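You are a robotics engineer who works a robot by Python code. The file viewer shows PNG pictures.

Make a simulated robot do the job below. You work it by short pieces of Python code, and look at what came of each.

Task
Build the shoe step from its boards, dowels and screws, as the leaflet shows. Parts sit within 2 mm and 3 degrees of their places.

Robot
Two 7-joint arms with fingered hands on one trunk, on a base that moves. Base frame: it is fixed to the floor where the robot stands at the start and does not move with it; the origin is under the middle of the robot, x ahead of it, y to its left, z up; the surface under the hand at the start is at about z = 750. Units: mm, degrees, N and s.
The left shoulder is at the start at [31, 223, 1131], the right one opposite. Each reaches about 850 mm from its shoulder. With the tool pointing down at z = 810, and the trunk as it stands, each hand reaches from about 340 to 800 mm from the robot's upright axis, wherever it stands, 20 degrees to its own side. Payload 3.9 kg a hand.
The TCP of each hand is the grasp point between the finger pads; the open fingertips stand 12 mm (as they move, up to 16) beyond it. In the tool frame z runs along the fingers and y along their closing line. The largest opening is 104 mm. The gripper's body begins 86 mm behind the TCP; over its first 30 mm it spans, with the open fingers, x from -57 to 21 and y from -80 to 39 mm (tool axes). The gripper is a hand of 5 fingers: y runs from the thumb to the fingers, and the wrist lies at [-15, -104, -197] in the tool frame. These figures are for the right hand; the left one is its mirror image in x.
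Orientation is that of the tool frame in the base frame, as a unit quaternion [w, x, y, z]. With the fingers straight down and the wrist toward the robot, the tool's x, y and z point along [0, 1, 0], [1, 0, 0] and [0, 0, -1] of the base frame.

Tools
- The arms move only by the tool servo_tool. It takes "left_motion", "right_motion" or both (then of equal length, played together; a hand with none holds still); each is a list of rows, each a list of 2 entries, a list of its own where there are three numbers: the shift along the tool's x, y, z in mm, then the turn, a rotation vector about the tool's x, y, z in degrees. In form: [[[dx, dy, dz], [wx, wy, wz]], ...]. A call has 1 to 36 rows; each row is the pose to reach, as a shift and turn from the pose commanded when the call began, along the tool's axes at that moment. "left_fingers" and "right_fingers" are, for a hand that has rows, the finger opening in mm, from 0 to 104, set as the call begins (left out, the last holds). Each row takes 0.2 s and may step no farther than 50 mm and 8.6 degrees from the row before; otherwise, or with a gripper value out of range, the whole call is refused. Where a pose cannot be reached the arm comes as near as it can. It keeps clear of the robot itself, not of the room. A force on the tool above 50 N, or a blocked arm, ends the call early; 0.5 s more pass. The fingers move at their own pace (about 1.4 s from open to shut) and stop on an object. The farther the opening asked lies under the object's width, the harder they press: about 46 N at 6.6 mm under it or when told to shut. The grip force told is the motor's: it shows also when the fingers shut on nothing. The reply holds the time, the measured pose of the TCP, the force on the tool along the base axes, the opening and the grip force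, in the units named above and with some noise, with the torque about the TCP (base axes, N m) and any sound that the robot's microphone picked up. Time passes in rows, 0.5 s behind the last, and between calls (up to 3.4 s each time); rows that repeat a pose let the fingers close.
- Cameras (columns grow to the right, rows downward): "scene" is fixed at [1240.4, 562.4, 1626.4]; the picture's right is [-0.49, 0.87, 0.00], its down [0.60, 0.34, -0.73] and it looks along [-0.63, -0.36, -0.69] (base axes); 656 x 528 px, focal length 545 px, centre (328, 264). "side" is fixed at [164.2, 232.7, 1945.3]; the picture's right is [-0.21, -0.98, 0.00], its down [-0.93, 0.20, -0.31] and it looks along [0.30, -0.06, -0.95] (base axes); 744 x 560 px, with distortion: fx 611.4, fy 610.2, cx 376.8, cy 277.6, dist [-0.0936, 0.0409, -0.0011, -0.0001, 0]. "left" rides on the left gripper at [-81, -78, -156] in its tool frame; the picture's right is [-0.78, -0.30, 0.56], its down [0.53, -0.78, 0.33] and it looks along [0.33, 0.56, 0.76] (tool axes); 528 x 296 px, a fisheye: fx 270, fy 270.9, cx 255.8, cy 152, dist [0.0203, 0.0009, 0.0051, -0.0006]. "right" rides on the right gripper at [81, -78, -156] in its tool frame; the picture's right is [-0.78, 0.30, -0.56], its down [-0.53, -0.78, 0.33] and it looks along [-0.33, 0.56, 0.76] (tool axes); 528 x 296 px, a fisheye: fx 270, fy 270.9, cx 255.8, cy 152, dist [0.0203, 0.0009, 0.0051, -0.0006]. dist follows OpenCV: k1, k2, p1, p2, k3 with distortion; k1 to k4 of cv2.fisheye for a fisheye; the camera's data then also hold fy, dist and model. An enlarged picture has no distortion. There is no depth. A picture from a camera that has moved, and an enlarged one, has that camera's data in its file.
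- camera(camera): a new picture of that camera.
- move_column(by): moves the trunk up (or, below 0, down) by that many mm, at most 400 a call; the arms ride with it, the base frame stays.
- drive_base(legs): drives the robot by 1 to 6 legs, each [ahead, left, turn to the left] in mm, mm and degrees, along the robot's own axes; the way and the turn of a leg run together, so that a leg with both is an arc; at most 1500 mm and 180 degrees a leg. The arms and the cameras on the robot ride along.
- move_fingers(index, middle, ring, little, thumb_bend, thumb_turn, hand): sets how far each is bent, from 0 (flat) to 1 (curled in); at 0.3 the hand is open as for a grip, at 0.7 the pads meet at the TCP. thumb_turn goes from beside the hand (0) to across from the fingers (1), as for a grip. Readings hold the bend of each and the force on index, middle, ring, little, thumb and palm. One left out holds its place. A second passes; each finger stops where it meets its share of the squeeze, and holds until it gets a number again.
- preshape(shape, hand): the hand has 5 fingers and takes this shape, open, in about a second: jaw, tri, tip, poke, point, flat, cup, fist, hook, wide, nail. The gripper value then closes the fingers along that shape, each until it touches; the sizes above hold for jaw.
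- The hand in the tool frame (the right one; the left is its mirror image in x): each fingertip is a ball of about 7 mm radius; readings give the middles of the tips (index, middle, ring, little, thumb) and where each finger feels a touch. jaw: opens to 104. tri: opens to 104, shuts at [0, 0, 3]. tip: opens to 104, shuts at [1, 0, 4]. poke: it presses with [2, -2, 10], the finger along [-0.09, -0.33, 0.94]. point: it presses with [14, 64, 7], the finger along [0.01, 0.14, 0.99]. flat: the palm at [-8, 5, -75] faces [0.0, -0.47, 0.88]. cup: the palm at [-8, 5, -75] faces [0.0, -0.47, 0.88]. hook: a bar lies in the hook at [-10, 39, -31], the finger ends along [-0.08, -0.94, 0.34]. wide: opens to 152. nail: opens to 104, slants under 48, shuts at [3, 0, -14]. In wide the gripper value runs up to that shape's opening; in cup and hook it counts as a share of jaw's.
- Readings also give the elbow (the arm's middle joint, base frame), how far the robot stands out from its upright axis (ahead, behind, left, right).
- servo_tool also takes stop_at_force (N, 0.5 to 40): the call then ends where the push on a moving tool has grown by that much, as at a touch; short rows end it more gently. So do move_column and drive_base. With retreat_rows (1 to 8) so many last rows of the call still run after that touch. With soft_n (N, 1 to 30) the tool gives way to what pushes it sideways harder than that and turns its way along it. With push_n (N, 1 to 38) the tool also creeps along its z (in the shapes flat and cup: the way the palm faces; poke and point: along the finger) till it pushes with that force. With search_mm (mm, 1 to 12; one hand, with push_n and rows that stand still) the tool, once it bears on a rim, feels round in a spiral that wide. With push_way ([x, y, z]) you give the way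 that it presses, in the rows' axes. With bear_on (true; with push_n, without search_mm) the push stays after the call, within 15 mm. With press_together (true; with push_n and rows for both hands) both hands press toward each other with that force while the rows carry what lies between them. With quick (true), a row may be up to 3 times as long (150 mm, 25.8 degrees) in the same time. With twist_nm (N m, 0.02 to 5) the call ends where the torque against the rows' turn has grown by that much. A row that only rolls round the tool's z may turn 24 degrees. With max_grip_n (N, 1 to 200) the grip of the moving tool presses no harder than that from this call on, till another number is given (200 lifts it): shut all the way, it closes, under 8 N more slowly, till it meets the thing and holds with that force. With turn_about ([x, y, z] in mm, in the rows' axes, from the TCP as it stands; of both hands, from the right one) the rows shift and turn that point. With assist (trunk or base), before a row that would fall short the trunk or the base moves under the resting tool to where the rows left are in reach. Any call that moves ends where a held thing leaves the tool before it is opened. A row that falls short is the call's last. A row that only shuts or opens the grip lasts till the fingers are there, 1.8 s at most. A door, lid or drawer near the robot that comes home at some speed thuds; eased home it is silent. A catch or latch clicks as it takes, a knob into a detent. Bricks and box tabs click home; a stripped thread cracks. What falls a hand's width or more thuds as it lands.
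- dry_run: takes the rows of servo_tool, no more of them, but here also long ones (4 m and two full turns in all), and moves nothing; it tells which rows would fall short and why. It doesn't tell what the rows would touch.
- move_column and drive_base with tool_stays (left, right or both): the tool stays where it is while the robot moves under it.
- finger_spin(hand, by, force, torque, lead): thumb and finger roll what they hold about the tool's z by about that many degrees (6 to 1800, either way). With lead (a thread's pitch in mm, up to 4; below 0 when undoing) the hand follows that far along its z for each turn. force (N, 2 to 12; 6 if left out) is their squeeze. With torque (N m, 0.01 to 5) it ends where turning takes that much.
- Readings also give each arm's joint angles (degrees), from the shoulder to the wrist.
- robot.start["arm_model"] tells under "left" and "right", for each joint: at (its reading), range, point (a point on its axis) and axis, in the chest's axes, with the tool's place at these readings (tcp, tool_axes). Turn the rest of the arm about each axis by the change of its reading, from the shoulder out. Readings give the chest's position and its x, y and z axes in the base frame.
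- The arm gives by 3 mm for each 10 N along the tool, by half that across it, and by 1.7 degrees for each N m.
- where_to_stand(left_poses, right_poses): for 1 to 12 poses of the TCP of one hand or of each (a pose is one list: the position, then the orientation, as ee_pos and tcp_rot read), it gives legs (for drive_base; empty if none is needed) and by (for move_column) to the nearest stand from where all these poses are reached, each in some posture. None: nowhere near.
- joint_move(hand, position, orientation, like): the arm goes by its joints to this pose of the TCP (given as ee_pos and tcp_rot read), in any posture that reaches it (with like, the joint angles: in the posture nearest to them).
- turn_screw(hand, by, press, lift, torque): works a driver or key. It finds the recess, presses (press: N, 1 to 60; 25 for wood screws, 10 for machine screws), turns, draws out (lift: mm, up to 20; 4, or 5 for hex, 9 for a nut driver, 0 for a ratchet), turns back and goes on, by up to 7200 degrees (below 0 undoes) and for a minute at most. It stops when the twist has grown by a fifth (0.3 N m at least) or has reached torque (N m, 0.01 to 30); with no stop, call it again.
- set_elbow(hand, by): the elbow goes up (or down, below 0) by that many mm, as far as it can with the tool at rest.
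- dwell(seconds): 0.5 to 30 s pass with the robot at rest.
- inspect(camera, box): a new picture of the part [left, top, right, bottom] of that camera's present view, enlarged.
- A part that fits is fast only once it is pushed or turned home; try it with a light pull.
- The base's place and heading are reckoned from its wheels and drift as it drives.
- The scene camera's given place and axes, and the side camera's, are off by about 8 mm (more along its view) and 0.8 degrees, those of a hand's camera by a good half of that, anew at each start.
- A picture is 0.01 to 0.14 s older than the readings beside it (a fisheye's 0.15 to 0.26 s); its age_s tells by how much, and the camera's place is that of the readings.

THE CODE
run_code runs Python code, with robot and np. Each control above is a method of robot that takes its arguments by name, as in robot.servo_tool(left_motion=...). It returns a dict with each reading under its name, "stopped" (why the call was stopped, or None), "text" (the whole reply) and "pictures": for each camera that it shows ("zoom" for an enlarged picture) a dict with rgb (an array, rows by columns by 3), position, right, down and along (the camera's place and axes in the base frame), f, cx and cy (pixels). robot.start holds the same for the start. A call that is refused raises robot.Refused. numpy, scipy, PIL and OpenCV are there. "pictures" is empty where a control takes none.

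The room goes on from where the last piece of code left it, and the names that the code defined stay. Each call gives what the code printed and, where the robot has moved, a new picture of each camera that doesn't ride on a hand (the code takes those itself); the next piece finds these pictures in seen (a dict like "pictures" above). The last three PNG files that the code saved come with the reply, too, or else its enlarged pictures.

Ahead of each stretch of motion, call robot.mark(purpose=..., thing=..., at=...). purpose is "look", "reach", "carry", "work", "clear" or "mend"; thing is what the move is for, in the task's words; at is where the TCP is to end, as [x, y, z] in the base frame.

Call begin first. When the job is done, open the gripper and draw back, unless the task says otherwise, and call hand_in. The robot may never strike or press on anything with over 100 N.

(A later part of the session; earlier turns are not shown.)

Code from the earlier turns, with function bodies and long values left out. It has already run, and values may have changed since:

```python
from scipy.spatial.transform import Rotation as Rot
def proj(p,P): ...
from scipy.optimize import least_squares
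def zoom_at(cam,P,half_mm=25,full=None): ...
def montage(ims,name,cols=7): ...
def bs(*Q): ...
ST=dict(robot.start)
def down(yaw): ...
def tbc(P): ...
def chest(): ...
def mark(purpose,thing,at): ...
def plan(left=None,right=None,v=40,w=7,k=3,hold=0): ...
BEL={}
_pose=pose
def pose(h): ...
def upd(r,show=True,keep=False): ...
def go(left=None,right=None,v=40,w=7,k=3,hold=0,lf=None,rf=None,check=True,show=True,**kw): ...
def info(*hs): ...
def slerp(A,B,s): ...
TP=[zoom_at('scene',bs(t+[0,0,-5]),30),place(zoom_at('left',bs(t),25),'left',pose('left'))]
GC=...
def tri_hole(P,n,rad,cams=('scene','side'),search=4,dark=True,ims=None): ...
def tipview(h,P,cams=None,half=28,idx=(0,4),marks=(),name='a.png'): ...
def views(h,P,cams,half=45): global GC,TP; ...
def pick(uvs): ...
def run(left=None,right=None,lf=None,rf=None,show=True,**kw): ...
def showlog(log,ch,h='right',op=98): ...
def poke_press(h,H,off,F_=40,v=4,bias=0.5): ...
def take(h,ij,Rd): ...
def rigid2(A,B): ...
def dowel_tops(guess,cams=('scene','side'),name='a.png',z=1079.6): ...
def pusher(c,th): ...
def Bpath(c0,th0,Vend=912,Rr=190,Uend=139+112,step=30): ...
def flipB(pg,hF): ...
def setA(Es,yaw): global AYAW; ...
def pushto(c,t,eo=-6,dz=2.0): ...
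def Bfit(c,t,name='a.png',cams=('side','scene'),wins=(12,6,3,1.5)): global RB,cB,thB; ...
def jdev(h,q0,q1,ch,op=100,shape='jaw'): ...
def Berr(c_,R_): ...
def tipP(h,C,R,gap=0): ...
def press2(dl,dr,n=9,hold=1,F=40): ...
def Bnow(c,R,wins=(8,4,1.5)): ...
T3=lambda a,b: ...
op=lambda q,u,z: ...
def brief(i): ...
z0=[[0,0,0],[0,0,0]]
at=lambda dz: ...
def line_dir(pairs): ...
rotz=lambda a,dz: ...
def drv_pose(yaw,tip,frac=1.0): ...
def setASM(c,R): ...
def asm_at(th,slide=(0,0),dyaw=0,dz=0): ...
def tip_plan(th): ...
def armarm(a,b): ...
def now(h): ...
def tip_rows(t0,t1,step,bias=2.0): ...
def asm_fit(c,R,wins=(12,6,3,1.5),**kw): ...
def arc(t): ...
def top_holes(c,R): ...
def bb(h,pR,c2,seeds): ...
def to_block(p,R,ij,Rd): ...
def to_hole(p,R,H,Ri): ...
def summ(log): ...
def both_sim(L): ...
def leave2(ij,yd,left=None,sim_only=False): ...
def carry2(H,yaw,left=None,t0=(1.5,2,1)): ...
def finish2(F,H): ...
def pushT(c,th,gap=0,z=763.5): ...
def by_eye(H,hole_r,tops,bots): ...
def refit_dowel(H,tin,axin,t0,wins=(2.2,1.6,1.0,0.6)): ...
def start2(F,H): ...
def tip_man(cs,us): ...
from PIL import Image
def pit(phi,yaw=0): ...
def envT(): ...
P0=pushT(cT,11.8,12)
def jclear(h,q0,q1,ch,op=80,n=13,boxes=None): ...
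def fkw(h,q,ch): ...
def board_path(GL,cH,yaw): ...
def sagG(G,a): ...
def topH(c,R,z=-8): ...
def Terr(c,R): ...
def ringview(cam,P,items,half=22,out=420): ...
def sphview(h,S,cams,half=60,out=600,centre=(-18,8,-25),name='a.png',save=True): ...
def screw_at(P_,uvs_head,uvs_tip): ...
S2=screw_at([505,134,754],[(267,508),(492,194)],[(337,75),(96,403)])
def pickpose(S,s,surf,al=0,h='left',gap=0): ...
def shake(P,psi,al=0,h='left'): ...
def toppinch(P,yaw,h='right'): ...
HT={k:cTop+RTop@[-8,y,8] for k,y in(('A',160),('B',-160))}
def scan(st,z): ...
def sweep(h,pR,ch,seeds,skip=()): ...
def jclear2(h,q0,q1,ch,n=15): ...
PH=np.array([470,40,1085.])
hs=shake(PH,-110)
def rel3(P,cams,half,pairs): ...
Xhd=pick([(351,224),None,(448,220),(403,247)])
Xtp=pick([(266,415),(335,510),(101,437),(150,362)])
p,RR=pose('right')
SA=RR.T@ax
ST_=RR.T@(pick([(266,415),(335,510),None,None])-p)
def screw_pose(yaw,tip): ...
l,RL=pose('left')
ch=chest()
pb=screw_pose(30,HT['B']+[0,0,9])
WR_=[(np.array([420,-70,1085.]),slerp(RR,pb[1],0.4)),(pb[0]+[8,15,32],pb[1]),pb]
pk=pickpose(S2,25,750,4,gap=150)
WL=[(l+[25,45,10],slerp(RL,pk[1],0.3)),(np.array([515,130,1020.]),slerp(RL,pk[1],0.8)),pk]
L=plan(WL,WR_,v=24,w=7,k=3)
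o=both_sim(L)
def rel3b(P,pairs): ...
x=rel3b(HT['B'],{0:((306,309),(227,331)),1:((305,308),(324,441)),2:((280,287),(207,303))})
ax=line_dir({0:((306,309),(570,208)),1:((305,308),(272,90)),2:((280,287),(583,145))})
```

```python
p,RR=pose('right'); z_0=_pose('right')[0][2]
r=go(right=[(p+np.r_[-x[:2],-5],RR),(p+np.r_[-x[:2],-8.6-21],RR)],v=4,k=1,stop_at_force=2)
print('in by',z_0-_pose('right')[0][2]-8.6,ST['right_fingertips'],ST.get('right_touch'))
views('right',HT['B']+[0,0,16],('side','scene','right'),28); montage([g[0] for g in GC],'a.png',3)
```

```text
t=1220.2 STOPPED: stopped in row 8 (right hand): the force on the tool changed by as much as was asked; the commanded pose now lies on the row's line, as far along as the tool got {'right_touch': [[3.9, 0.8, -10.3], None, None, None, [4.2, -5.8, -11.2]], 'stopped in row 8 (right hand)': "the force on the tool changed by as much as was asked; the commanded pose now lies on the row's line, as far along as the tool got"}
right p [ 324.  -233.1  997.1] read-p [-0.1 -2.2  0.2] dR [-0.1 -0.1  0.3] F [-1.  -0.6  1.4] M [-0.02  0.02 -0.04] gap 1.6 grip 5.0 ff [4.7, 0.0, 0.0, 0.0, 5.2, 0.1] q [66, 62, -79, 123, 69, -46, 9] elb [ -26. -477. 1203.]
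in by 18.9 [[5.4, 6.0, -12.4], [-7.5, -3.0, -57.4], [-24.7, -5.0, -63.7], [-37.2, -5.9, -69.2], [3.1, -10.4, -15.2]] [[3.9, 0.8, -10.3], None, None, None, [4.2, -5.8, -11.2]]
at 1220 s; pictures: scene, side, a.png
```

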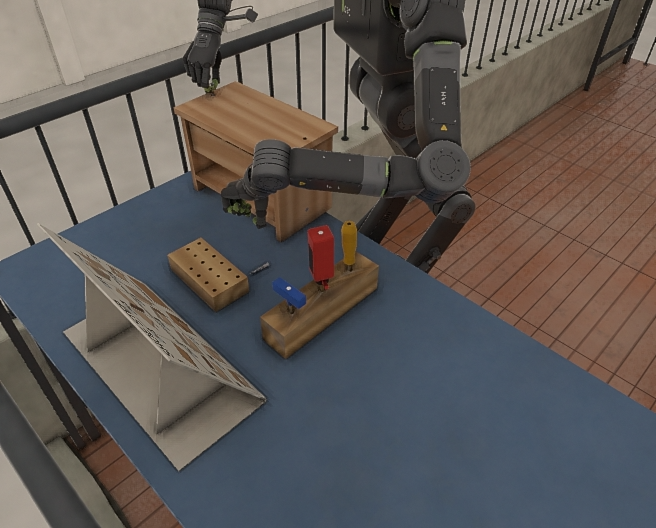

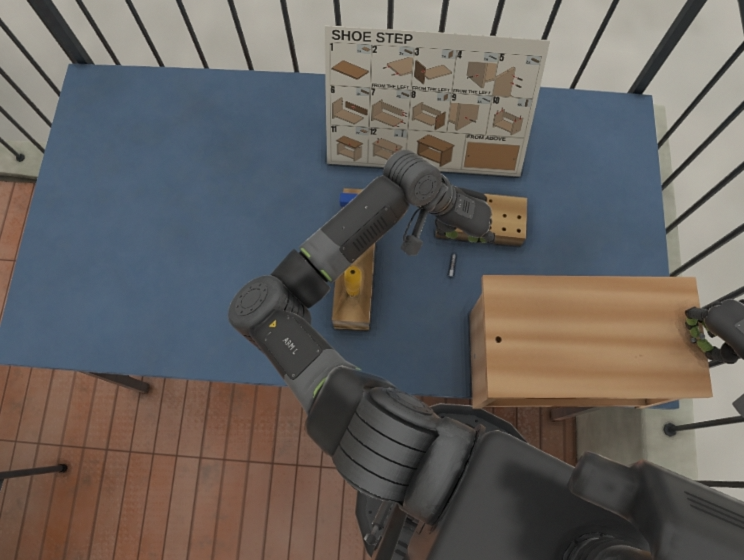

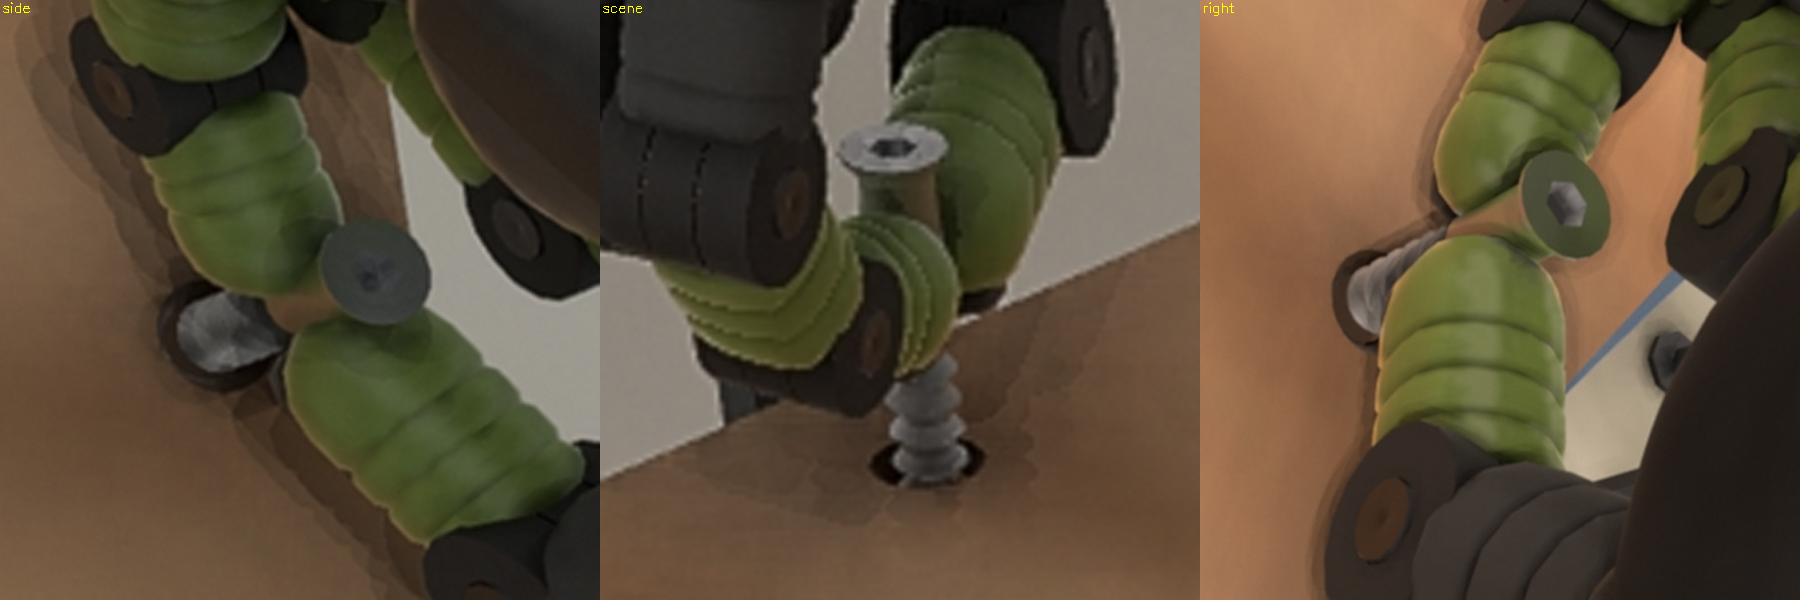

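```python
p,RR=pose('right'); tr=toppinch(PH+[-4,-7,22],50); WAIT=(tr[0]+[-25,-110,50],tr[1])
mark('clear','screw',WAIT[0])
upd(robot.servo_tool(right_motion=[z0]*2,right_fingers=23),False,keep=True); print(ST['right_finger_gap'])
assert ST['right_finger_gap']>18
go(right=[(p+[0,0,25],RR),(p+[6,8,60],RR),WAIT],v=26,k=2)
views('right',HT['B']+[0,0,16],('side','scene'),28); montage([g[0] for g in GC],'a.png',3)
ch=chest(); ql=np.array(ST['left_joint angles'],float)
for gap in(150,75,0):
    o=sweep('left',pickpose(S2,25,750,4,gap=gap),ch,[[15,25,0,90,60,-85,-70]],('block',)); o.sort(key=lambda x:x[2][2]); print(gap)
    for x_ in [x_ for x_ in o if 130<x_[3][1]<440 and x_[2][2]>-30][::2]: print('   ',x_)
```

```text
22.8
t=1225.4  
right p [ 444.2  -78.4 1142.5] read-p [-0.8 -4.8 -3.2] dR [-0.1  0.2  0.1] F [ 0.1 -0.3 -0.2] M [-0.01 -0.04 -0.03] gap 22.8 grip 0.0 ff [0.1, 0.0, 0.0, 0.0, 0.0, 0.0] q [87, 22, -73, 95, 89, -69, -1] elb [ 178. -379. 1259.]
150
    ((55, 'fore', 'drv'), 42, [20, 48, -22, 98, 79, -73, -57], [296.0, 434.0, 1062.0])
    ((49, 'fore', 'drv'), 28, [15, 35, -6, 98, 68, -87, -61], [273.0, 387.0, 1012.0])
    ((46, 'fore', 'sdrv'), 13, [16, 19, 9, 98, 54, -102, -69], [254.0, 313.0, 976.0])
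75
    ((8, 'fore', 'drv'), 50, [18, 45, -28, 88, 79, -64, -65], [289.0, 425.0, 1048.0])
    ((9, 'fore', 'drv'), 38, [13, 34, -12, 88, 68, -76, -69], [262.0, 388.0, 1007.0])
    ((17, 'fore', 'sdrv'), 25, [12, 21, 4, 88, 55, -89, -76], [239.0, 329.0, 973.0])
    ((28, 'fore', 'drv'), 14, [15, 7, 19, 88, 39, -100, -87], [227.0, 255.0, 959.0])
    ((15, 'elbow', 'top'), 7, [20, -5, 33, 88, 23, -108, -99], [229.0, 187.0, 967.0])
    ((-40, 'elbow', 'top'), 4, [28, -13, 47, 88, 7, -111, -111], [241.0, 132.0, 990.0])
0
    ((-17, 'fore', 'sdrv'), 54, [16, 37, -27, 75, 77, -61, -77], [276.0, 393.0, 1018.0])
    ((-16, 'fore', 'sdrv'), 43, [12, 28, -11, 75, 65, -71, -81], [250.0, 358.0, 987.0])
    ((1, 'fore', 'sdrv'), 33, [12, 17, 5, 75, 52, -82, -87], [231.0, 308.0, 965.0])
    ((15, 'wrist', 'drv'), 24, [15, 5, 21, 75, 37, -90, -96], [222.0, 247.0, 958.0])
    ((15, 'wrist', 'drv'), 18, [20, -5, 37, 75, 21, -96, -107], [226.0, 188.0, 966.0])
    ((-35, 'elbow', 'top'), 10, [28, -13, 53, 75, 5, -99, -119], [241.0, 138.0, 988.0])
at 1225 s; pictures: scene, side, a.png
```

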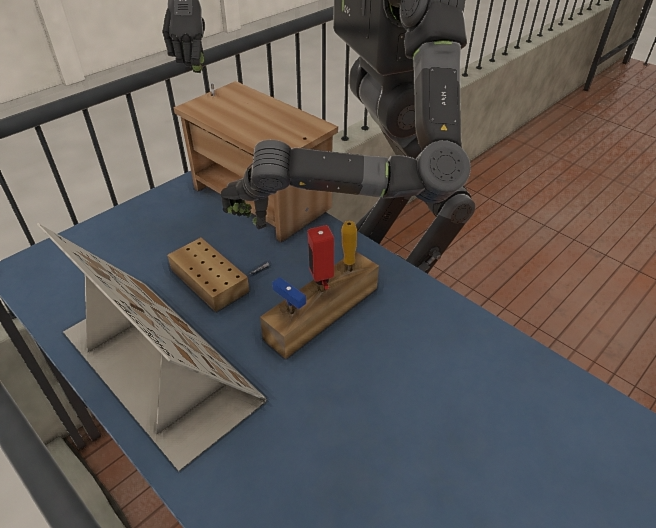

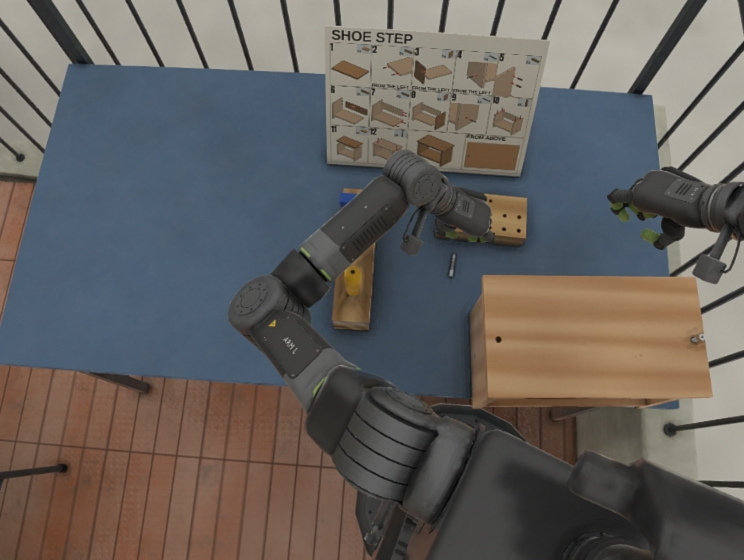

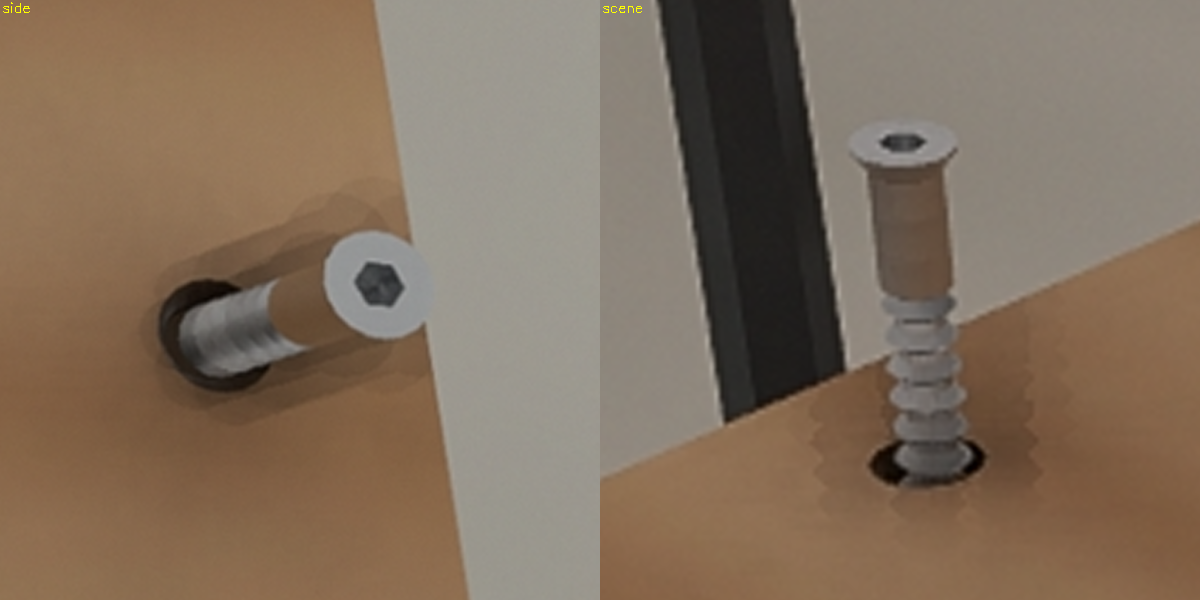

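```python
pk=pickpose(S2,25,750,4,gap=0); mark('reach','screw',pk[0])
upd(robot.set_elbow(hand='left',by=-90),keep=True); info('left')
W=[(pk[0]+[0,0,60],pk[1]),(pk[0]+[0,0,16],pk[1])]
L=plan(W,None,v=22,k=2); o=both_sim(L); showlog(o['left'],chest(),'left',20)
```

```text
t=1226.9  
left p [509.7 133.  892.3] read-p [-1.4  1.1  1.8] dR [-0.2  0.2 -0.2] F [ 0.3 -0.  -0.5] M [0. 0. 0.] gap 18.8 grip 0.0 ff [0.0, 0.0, 0.0, 0.1, 0.0, 0.1] q [16, 18, 10, 98, 54, -103, -70] elb [252. 306. 976.]
left ((6, 'fore', 'sdrv'), 13, np.float64(0.0), [12, 15, 8, 79, 50, -85, -86], array([228., 302., 962.]))
[510. 133. 883.] [  15   18   10   97   53 -101  -71] elb [250. 309. 973.] dq 0 (43, 'fore', 'sdrv') 135 [74] 0.0
[510. 133. 864.] [ 14  18   9  95  52 -99 -73] elb [244. 309. 970.] dq 0 (38, 'fore', 'sdrv') 133 [77] 0.0
[510. 133. 844.] [ 13  17   9  92  51 -96 -75] elb [239. 309. 968.] dq 0 (30, 'fore', 'sdrv') 130 [77] 0.0
[510. 133. 825.] [ 13  17   9  90  51 -94 -78] elb [235. 308. 966.] dq 0 (24, 'fore', 'drv') 128 [77] 0.0
[510. 133. 806.] [ 12  16   8  87  50 -91 -80] elb [232. 307. 965.] dq 0 (16, 'fore', 'drv') 125 [77] 0.0
[510. 133. 787.] [ 12  16   8  84  50 -89 -82] elb [230. 305. 963.] dq 0 (12, 'fore', 'drv') 123 [77] 0.0
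[510. 133. 768.] [ 12  15   8  80  50 -86 -85] elb [228. 303. 963.] dq 0 (8, 'fore', 'sdrv') 121 [77] 0.0
[510. 133. 758.] [ 12  15   8  79  50 -85 -86] elb [228. 302. 962.] dq 0 (6, 'fore', 'sdrv') 119 [77] 0.0
at 1227 s; pictures: scene, side
```

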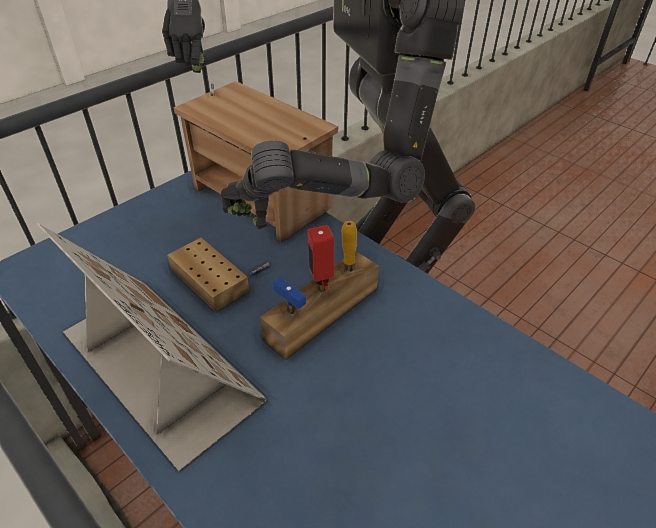

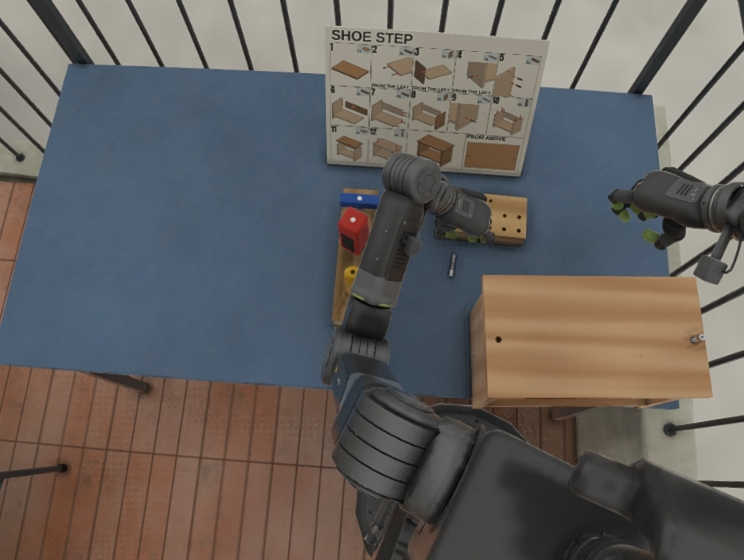

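```python
go(left=[(pk[0]+[0,0,62],pk[1])],v=22,k=2)
L=plan([(pk[0],pk[1])],None,v=22,k=1); o=both_sim(L)
q=zoom_at('side',bs([440,290,960]),130); Image.fromarray(q['rgb']).save('a.png')
```

```text
t=1228.4  
left p [509.7 133.  804.3] read-p [-0.4  1.1  5.4] dR [-0.2  0.2 -0.2] F [0.  0.6 0. ] M [-0.01  0.05 -0.01] gap 18.8 grip 0.1 ff [0.1, 0.0, 0.1, 0.0, 0.1, 0.1] q [12, 19, 6, 87, 53, -90, -79] elb [232. 317. 970.]
left ((0, 'fore', 'sdrv'), 28, np.float64(0.0), [12, 17, 5, 75, 52, -82, -87], array([231., 309., 964.]))
at 1228 s; pictures: scene, side, a.png
```

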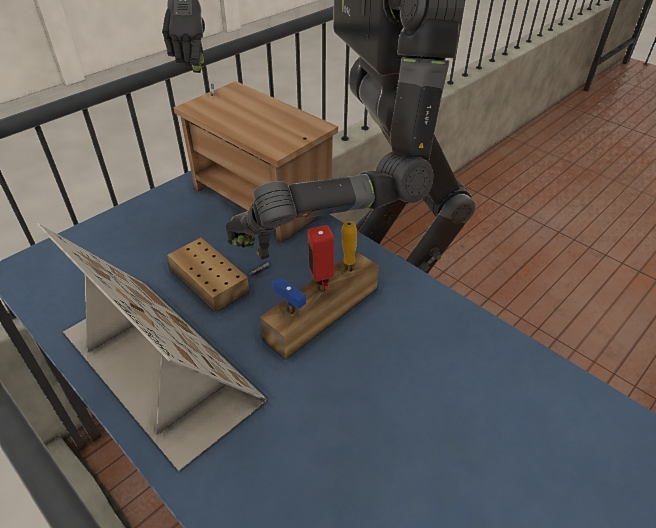

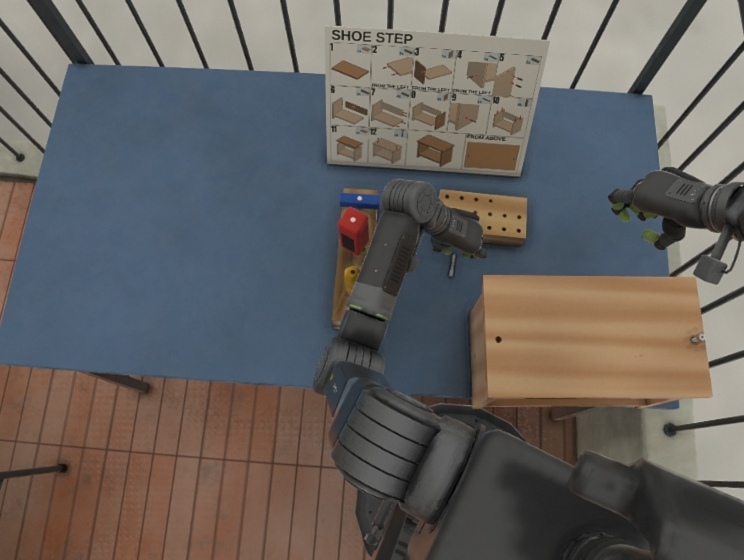

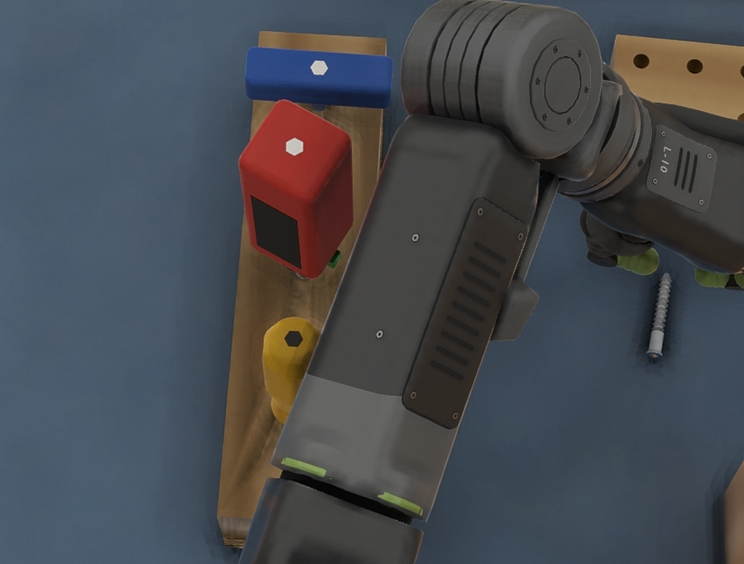

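```python
upd(robot.set_elbow(hand='left',by=-14),keep=True); info('left')
L=plan([(pk[0],pk[1])],None,v=22,k=1); o=both_sim(L)
assert min(x[5] for x in o['left'] if x[5][2] in('drv','sdrv','top'))[0]>=8
go(left=[(pk[0]+[0,0,14],pk[1])],v=18,k=2,hold=1); print(ST['left_fingertips'])
tipview('left',S2[0]+25*S2[2]+[0,0,6],half=32,marks=[S2[0],S2[1],S2[0]+25*S2[2]])
q=zoom_at('side',bs([480,230,900]),140); Image.fromarray(q['rgb']).save('b.png')
```

```text
t=1229.3  
left p [509.7 133.  804.3] read-p [-0.2  1.7  3.1] dR [-0.3  0.1 -0.2] F [0.5 0.4 1. ] M [ 0.01 -0.02  0.01] gap 18.8 grip 0.1 ff [0.0, 0.0, 0.0, 0.0, 0.0, 0.0] q [13, 10, 16, 87, 43, -97, -86] elb [223. 273. 959.]
left ((15, 'fore', 'drv'), 21, np.float64(0.0), [13, 9, 15, 75, 42, -88, -93], array([223., 269., 957.]))
t=1230.8  
left p [509.7 133.  756.3] read-p [1.3 0.8 1.8] dR [-0.3  0.1 -0.2] F [ 0.5 -0.3  0.1] M [ 0.04 -0.01  0.01] gap 18.8 grip 0.0 ff [0.0, 0.0, 0.0, 0.1, 0.0, 0.0] q [12, 13, 10, 78, 48, -87, -88] elb [225. 291. 960.]
[[-2.8, 16.7, -12.9], [8.3, -4.1, -46.8], [25.0, -7.3, -55.7], [35.5, -8.4, -62.0], [-2.3, -18.1, -15.0]]
at 1231 s; pictures: scene, side, a.png, b.png
```

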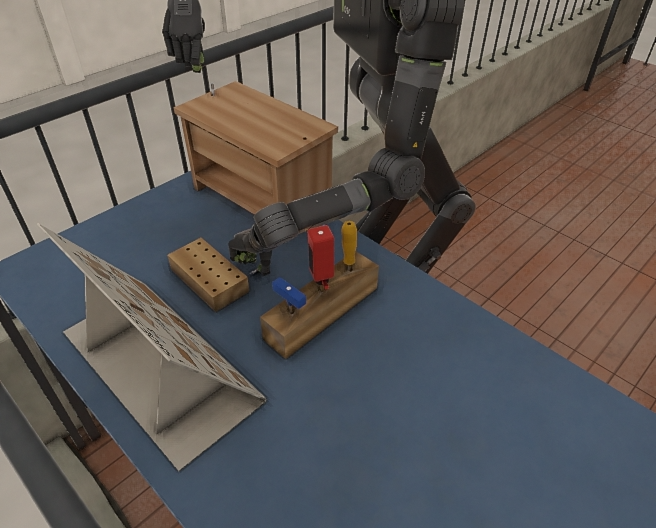

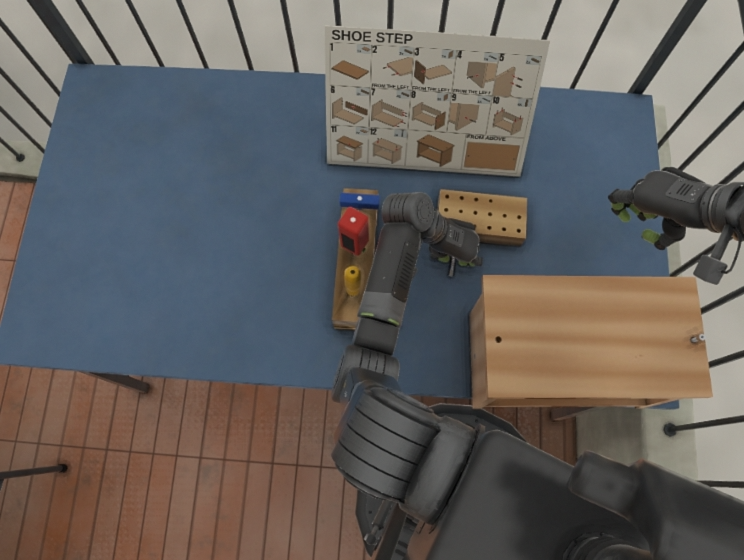

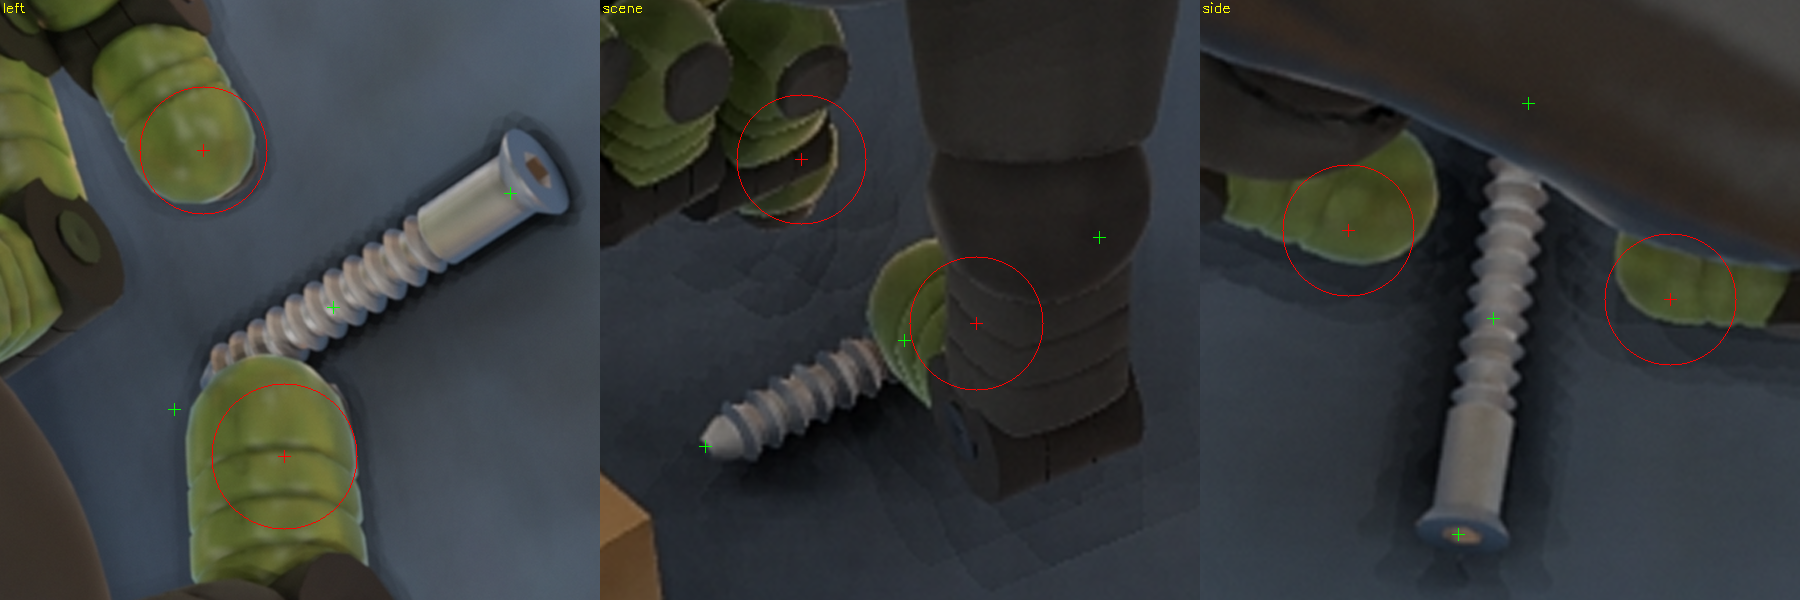

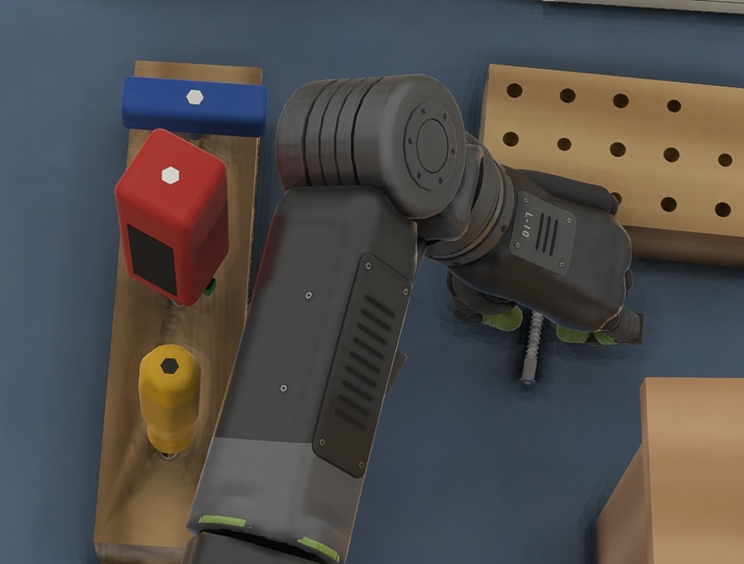

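```python
go(left=[(pk[0]+[-2.7,0.3,3],pk[1])],v=7,k=1,show=False)
upd(robot.servo_tool(left_motion=[z0]*4,push_n=3),keep=True)
BEL['left']=_pose('left'); info('left'); print(ST['left_fingertips'],ST.get('left_touch'))
tipview('left',S2[0]+25*S2[2],half=32,marks=[S2[0],S2[1],S2[0]+25*S2[2]])
```

```text
t=1233.0  {'left_mean force': [-0.1, 0.35, 1.04], 'right_mean force': [0.13, 0.15, 0.13]}
left p [508.3 133.1 743.7] read-p [0. 0. 0.] dR [0. 0. 0.] F [-0.7  0.6  1.8] M [-0.    0.05 -0.01] gap 19.0 grip 0.1 ff [1.9, 0.0, 0.1, 0.0, 0.1, 0.0] q [12, 13, 10, 76, 48, -85, -90] elb [225. 290. 959.]
[[-3.3, 15.4, -14.1], [8.3, -4.1, -46.8], [25.0, -7.3, -55.7], [35.5, -8.4, -62.0], [-2.3, -18.1, -15.0]] [[-6.4, 12.2, -7.2], None, None, None, None]
at 1233 s; pictures: scene, side, a.png
```

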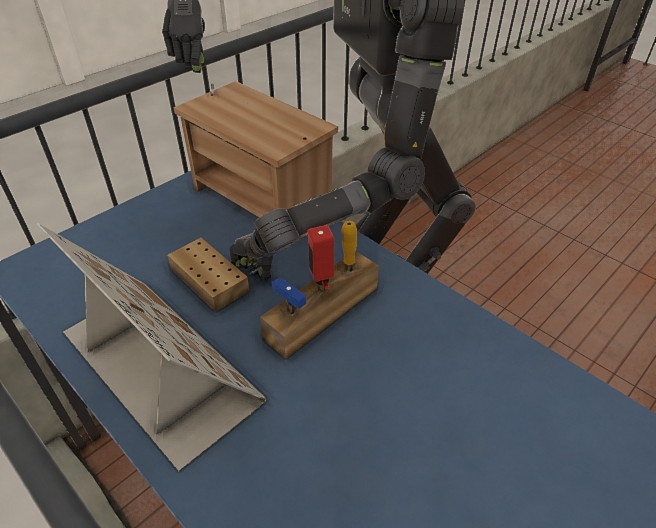

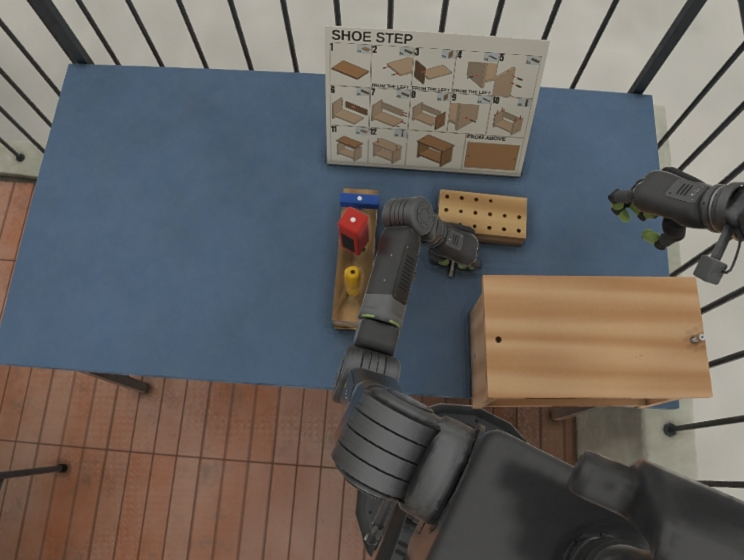

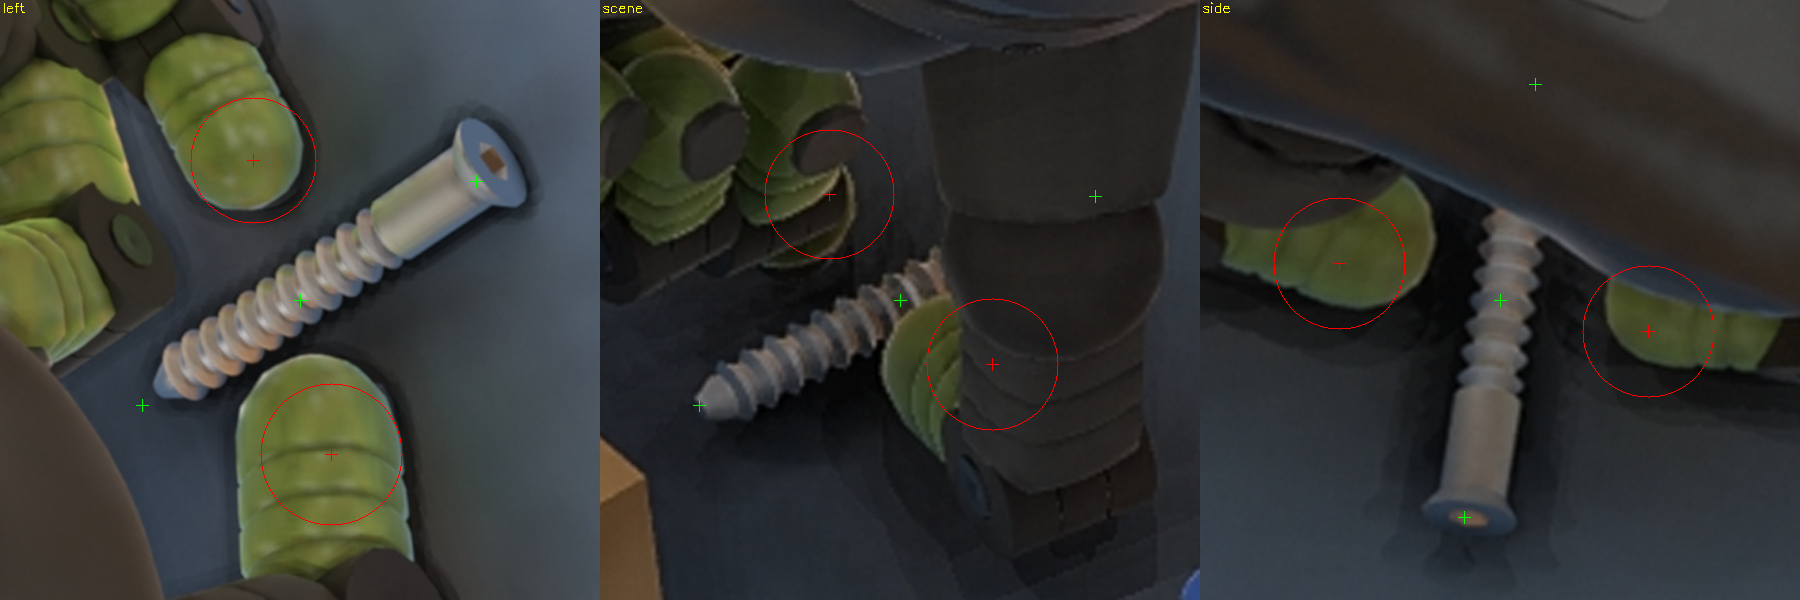

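```python
upd(robot.servo_tool(left_motion=[z0]*3,push_n=3.5),False,keep=True); print(_pose('left')[0],ST['left_finger forces'],ST['left_fingertips'][0],ST['left_fingertips'][4])
upd(robot.servo_tool(left_motion=[z0]*8,left_fingers=0,max_grip_n=5,push_n=3),keep=True)
BEL['left']=_pose('left'); info('left'); print(ST['left_fingertips'],ST.get('left_touch'))
assert 1.5<ST['left_finger_gap']<6
l,RL=pose('left'); mark('carry','screw',hs[0])
run(left=[(l+[0,0,8],RL),(l+[0,0,16],RL)]); print(ST['left_fingertips'],ST.get('left_touch'))
tipview('left',S2[0]+26*S2[2]+[0,0,14],half=32,marks=[])
```

```text
[507.96 132.67 742.9 ] [3.9, 0.1, 0.1, 0.1, 0.0, 0.0] [-3.3, 15.4, -14.1] [-2.3, -18.1, -15.0]
t=1236.9  {'left_mean force': [-0.95, -0.08, 3.26], 'right_mean force': [-0.01, -0.04, 0.04]}
left p [507.6 133.  743.3] read-p [0. 0. 0.] dR [0. 0. 0.] F [-0.8  0.1  3.1] M [-0.01  0.03 -0.05] gap 2.6 grip 5.2 ff [6.7, 0.0, 0.1, 0.0, 3.5, 0.0] q [12, 13, 10, 76, 48, -85, -90] elb [222. 291. 958.]
[[-4.0, 7.3, -14.5], [8.0, -2.7, -57.2], [24.5, -6.1, -63.5], [37.4, -5.5, -68.5], [-3.5, -10.5, -15.6]] [[-4.0, 6.0, -8.5], None, None, None, [-3.0, -4.8, -13.3]]
t=1237.8  
left p [509.5 131.7 758.4] read-p [0. 0. 0.] dR [0. 0. 0.] F [0.2 0.4 0.1] M [-0.02  0.01  0.03] gap 2.0 grip 5.2 ff [3.5, 0.1, 0.0, 0.0, 3.6, 0.0] q [12, 13, 10, 79, 48, -87, -88] elb [228. 289. 963.]
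[[-4.6, 6.0, -13.8], [8.0, -2.7, -57.2], [25.4, -4.3, -64.8], [37.4, -5.5, -68.5], [-3.5, -10.5, -15.6]] [[-3.5, 1.9, -11.6], None, None, None, [-2.7, -5.1, -13.3]]
at 1238 s; pictures: scene, side, a.png
```

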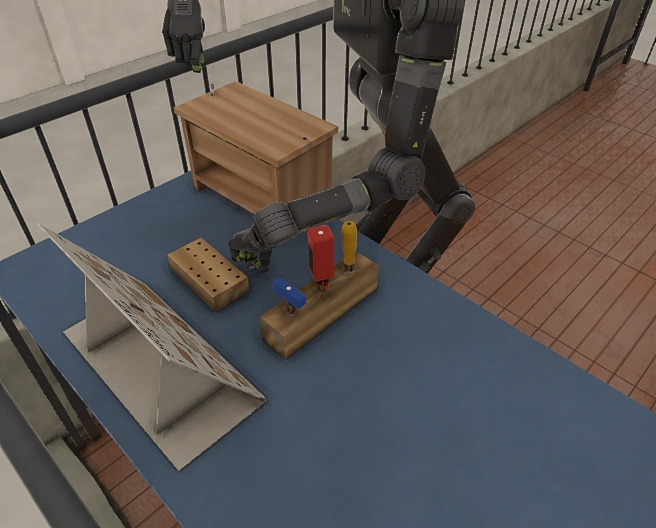

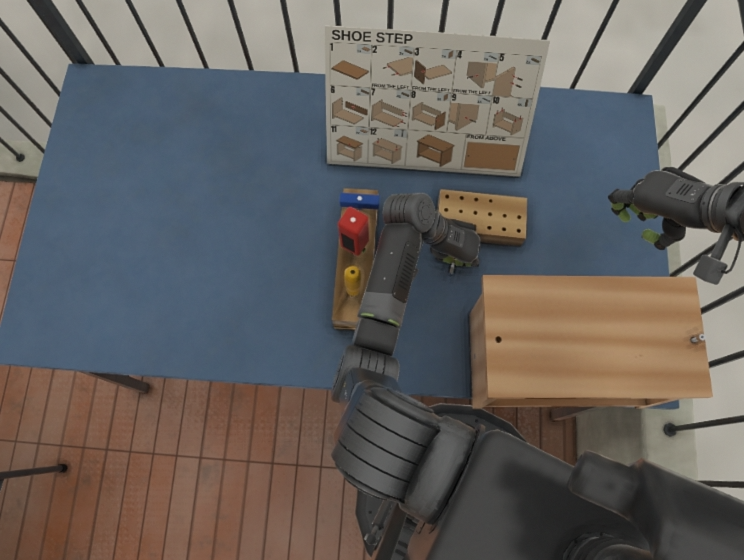

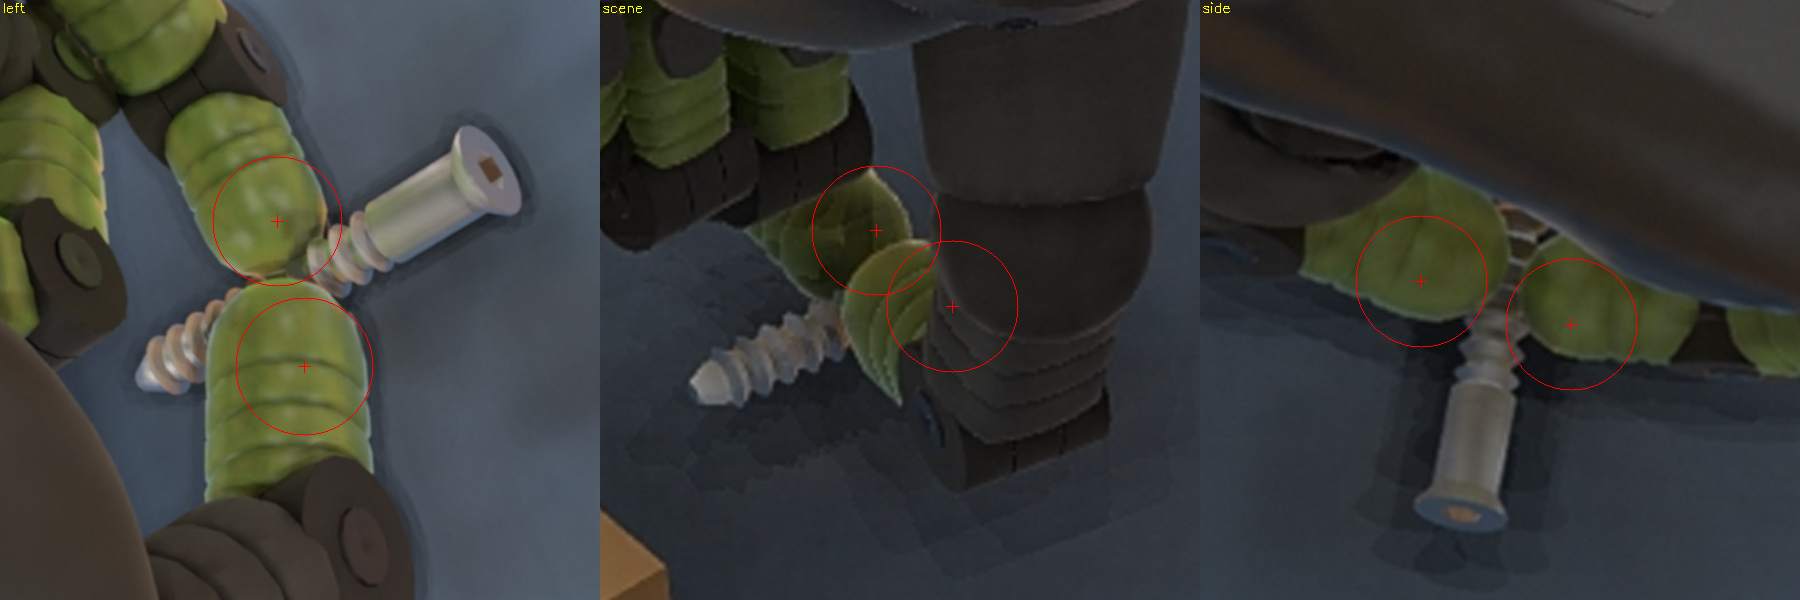

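```python
l,RL=pose('left'); p,RR=pose('right')
hs=shake(PH,-110,4); tr=toppinch(np.array([467,33,1105.]),50)
WL=[(l+[2,-6,50],RL),(l+[4,-25,150],slerp(RL,hs[1],0.04)),(np.array([505,75,1010.]),slerp(RL,hs[1],0.3)),(np.array([480,40,1070.]),slerp(RL,hs[1],0.7)),hs]
WR_=[(tr[0]+[-5,-40,60],tr[1]),(tr[0]+[0,0,36],tr[1])]
L=plan(WL,WR_,v=26,w=7,k=3); o=both_sim(L); print(len(L['left']),[x[5][0] for x in o['left']])
assert min(x[5] for x in o['left'])[0]>=7
go(left=WL,right=WR_,v=26,w=7,k=3,rf=21); print(ST['left_fingertips'],ST.get('left_touch'),ST['right_fingertips'])
P0=np.array([467,33,1122.]); views('right',P0,('side','scene','right','left'),30); montage([g[0] for g in GC],'a.png',2)
```

```text
left ((-25, 'elbow', 'top'), 3, np.float64(0.0), [17, -18, 41, 116, 64, -100, 22], array([178., 132., 968.]))
right ((154, 'elbow', 'handrail'), 28, np.float64(0.0), [89, 5, -78, 86, 83, -65, 7], array([ 236., -295., 1264.]))
arm-arm (68, 'hand', 'hand')
24 [12, 15, 23, 34, 43, 51, 58, 64, 69, 63, 63, 65, 64, 56, 47, 37, 27, 17, 7, -2, -13, -23, -25, -25]
Traceback (most recent call last):
  File "code570", line 7, in <module>
    assert min(x[5] for x in o['left'])[0]>=7
           ^^^^^^^^^^^^^^^^^^^^^^^^^^^^^^^^^^
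AssertionError
at 1238 s; pictures: none, as the robot has not moved
```

```python
go(left=[(l+[1,-3,50],RL),(l+[3,-8,140],RL)],v=26,k=2); print(ST['left_finger_gap'],ST['left_finger forces'])
assert tbc(ST['left_elbow'])[1]>280
upd(robot.set_elbow(hand='left',by=70),keep=True); info('left')
l,RL=pose('left')
WL=[(np.array([510,95,985.]),slerp(RL,hs[1],0.2)),(np.array([485,50,1065.]),slerp(RL,hs[1],0.65)),hs]
L=plan(WL,WR_,v=26,w=7,k=3); o=both_sim(L); print(len(L['left']),[x[5][0] for x in o['left']])
assert min(x[5] for x in o['left'])[0]>=20
go(left=WL,right=WR_,v=26,w=7,k=3,rf=21); print(ST['left_fingertips'],ST.get('left_touch'),ST['right_fingertips'])
P0=np.array([467,33,1122.]); views('right',P0,('side','scene','right','left'),30); montage([g[0] for g in GC],'a.png',2)
```

```text
t=1239.7  
left p [512.5 123.7 898.4] read-p [-0.6  1.9  2.6] dR [ 0.1 -0.1  0. ] F [ 0.2 -0.8  0.5] M [ 0.01 -0.01  0.01] gap 2.0 grip 5.1 ff [3.5, 0.0, 0.1, 0.1, 3.6, 0.1] q [17, 20, 8, 98, 55, -102, -68] elb [261. 314. 979.]
2.0 [3.5, 0.0, 0.1, 0.1, 3.6, 0.1]
t=1241.0  
left p [512.5 123.7 898.4] read-p [-1.1  2.3  2.6] dR [ 0.1 -0.1  0. ] F [ 0.3  0.5 -0.6] M [ 0.01 -0.02 -0.03] gap 1.5 grip 5.3 ff [4.1, 0.1, 0.0, 0.1, 4.3, 0.1] q [20, 45, -19, 98, 77, -76, -57] elb [ 296.  423. 1051.]
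left ((60, 'fore', 'drv'), 28, np.float64(0.0), [-2, 28, 4, 116, 93, -47, 33], array([189., 394., 980.]))
right ((155, 'elbow', 'handrail'), 28, np.float64(0.0), [88, 5, -78, 86, 83, -65, 7], array([ 236., -295., 1264.]))
arm-arm (68, 'hand', 'hand')
19 [60, 64, 71, 76, 78, 77, 76, 74, 73, 71, 71, 70, 68, 66, 63, 62, 63, 65, 66]
t=1245.9  
left p [ 465.4   26.  1080.8] read-p [-2.6  0.6  0.7] dR [-0.1 -0.1 -0.2] F [-0.1  0.4  0.3] M [ 0.02 -0.03  0.02] gap 1.5 grip 5.1 ff [4.0, 0.1, 0.0, 0.1, 4.1, 0.1] q [-2, 29, 4, 116, 94, -46, 33] elb [189. 396. 983.]
right p [ 470.2   31.6 1126.5] read-p [0.5 2.5 0.7] dR [-0.  -0.2  0.2] F [-1.6 -0.6  0.2] M [0.03 0.01 0.  ] gap 22.1 grip 0.0 ff [0.0, 0.0, 0.0, 0.0, 0.0, 0.0] q [89, 5, -78, 86, 83, -65, 8] elb [ 236. -295. 1262.]
[[-5.4, 6.3, -14.2], [8.0, -2.7, -57.2], [25.4, -4.3, -64.8], [37.4, -5.5, -68.5], [-2.9, -10.1, -15.1]] [[-2.4, 0.8, -10.8], None, None, None, [-2.5, -4.6, -11.7]] [[1.9, 18.3, -13.9], [-8.0, -4.0, -47.4], [-24.4, -6.4, -55.4], [-35.6, -7.7, -61.5], [2.0, -19.1, -14.1]]
at 1246 s; pictures: scene, side, a.png
```

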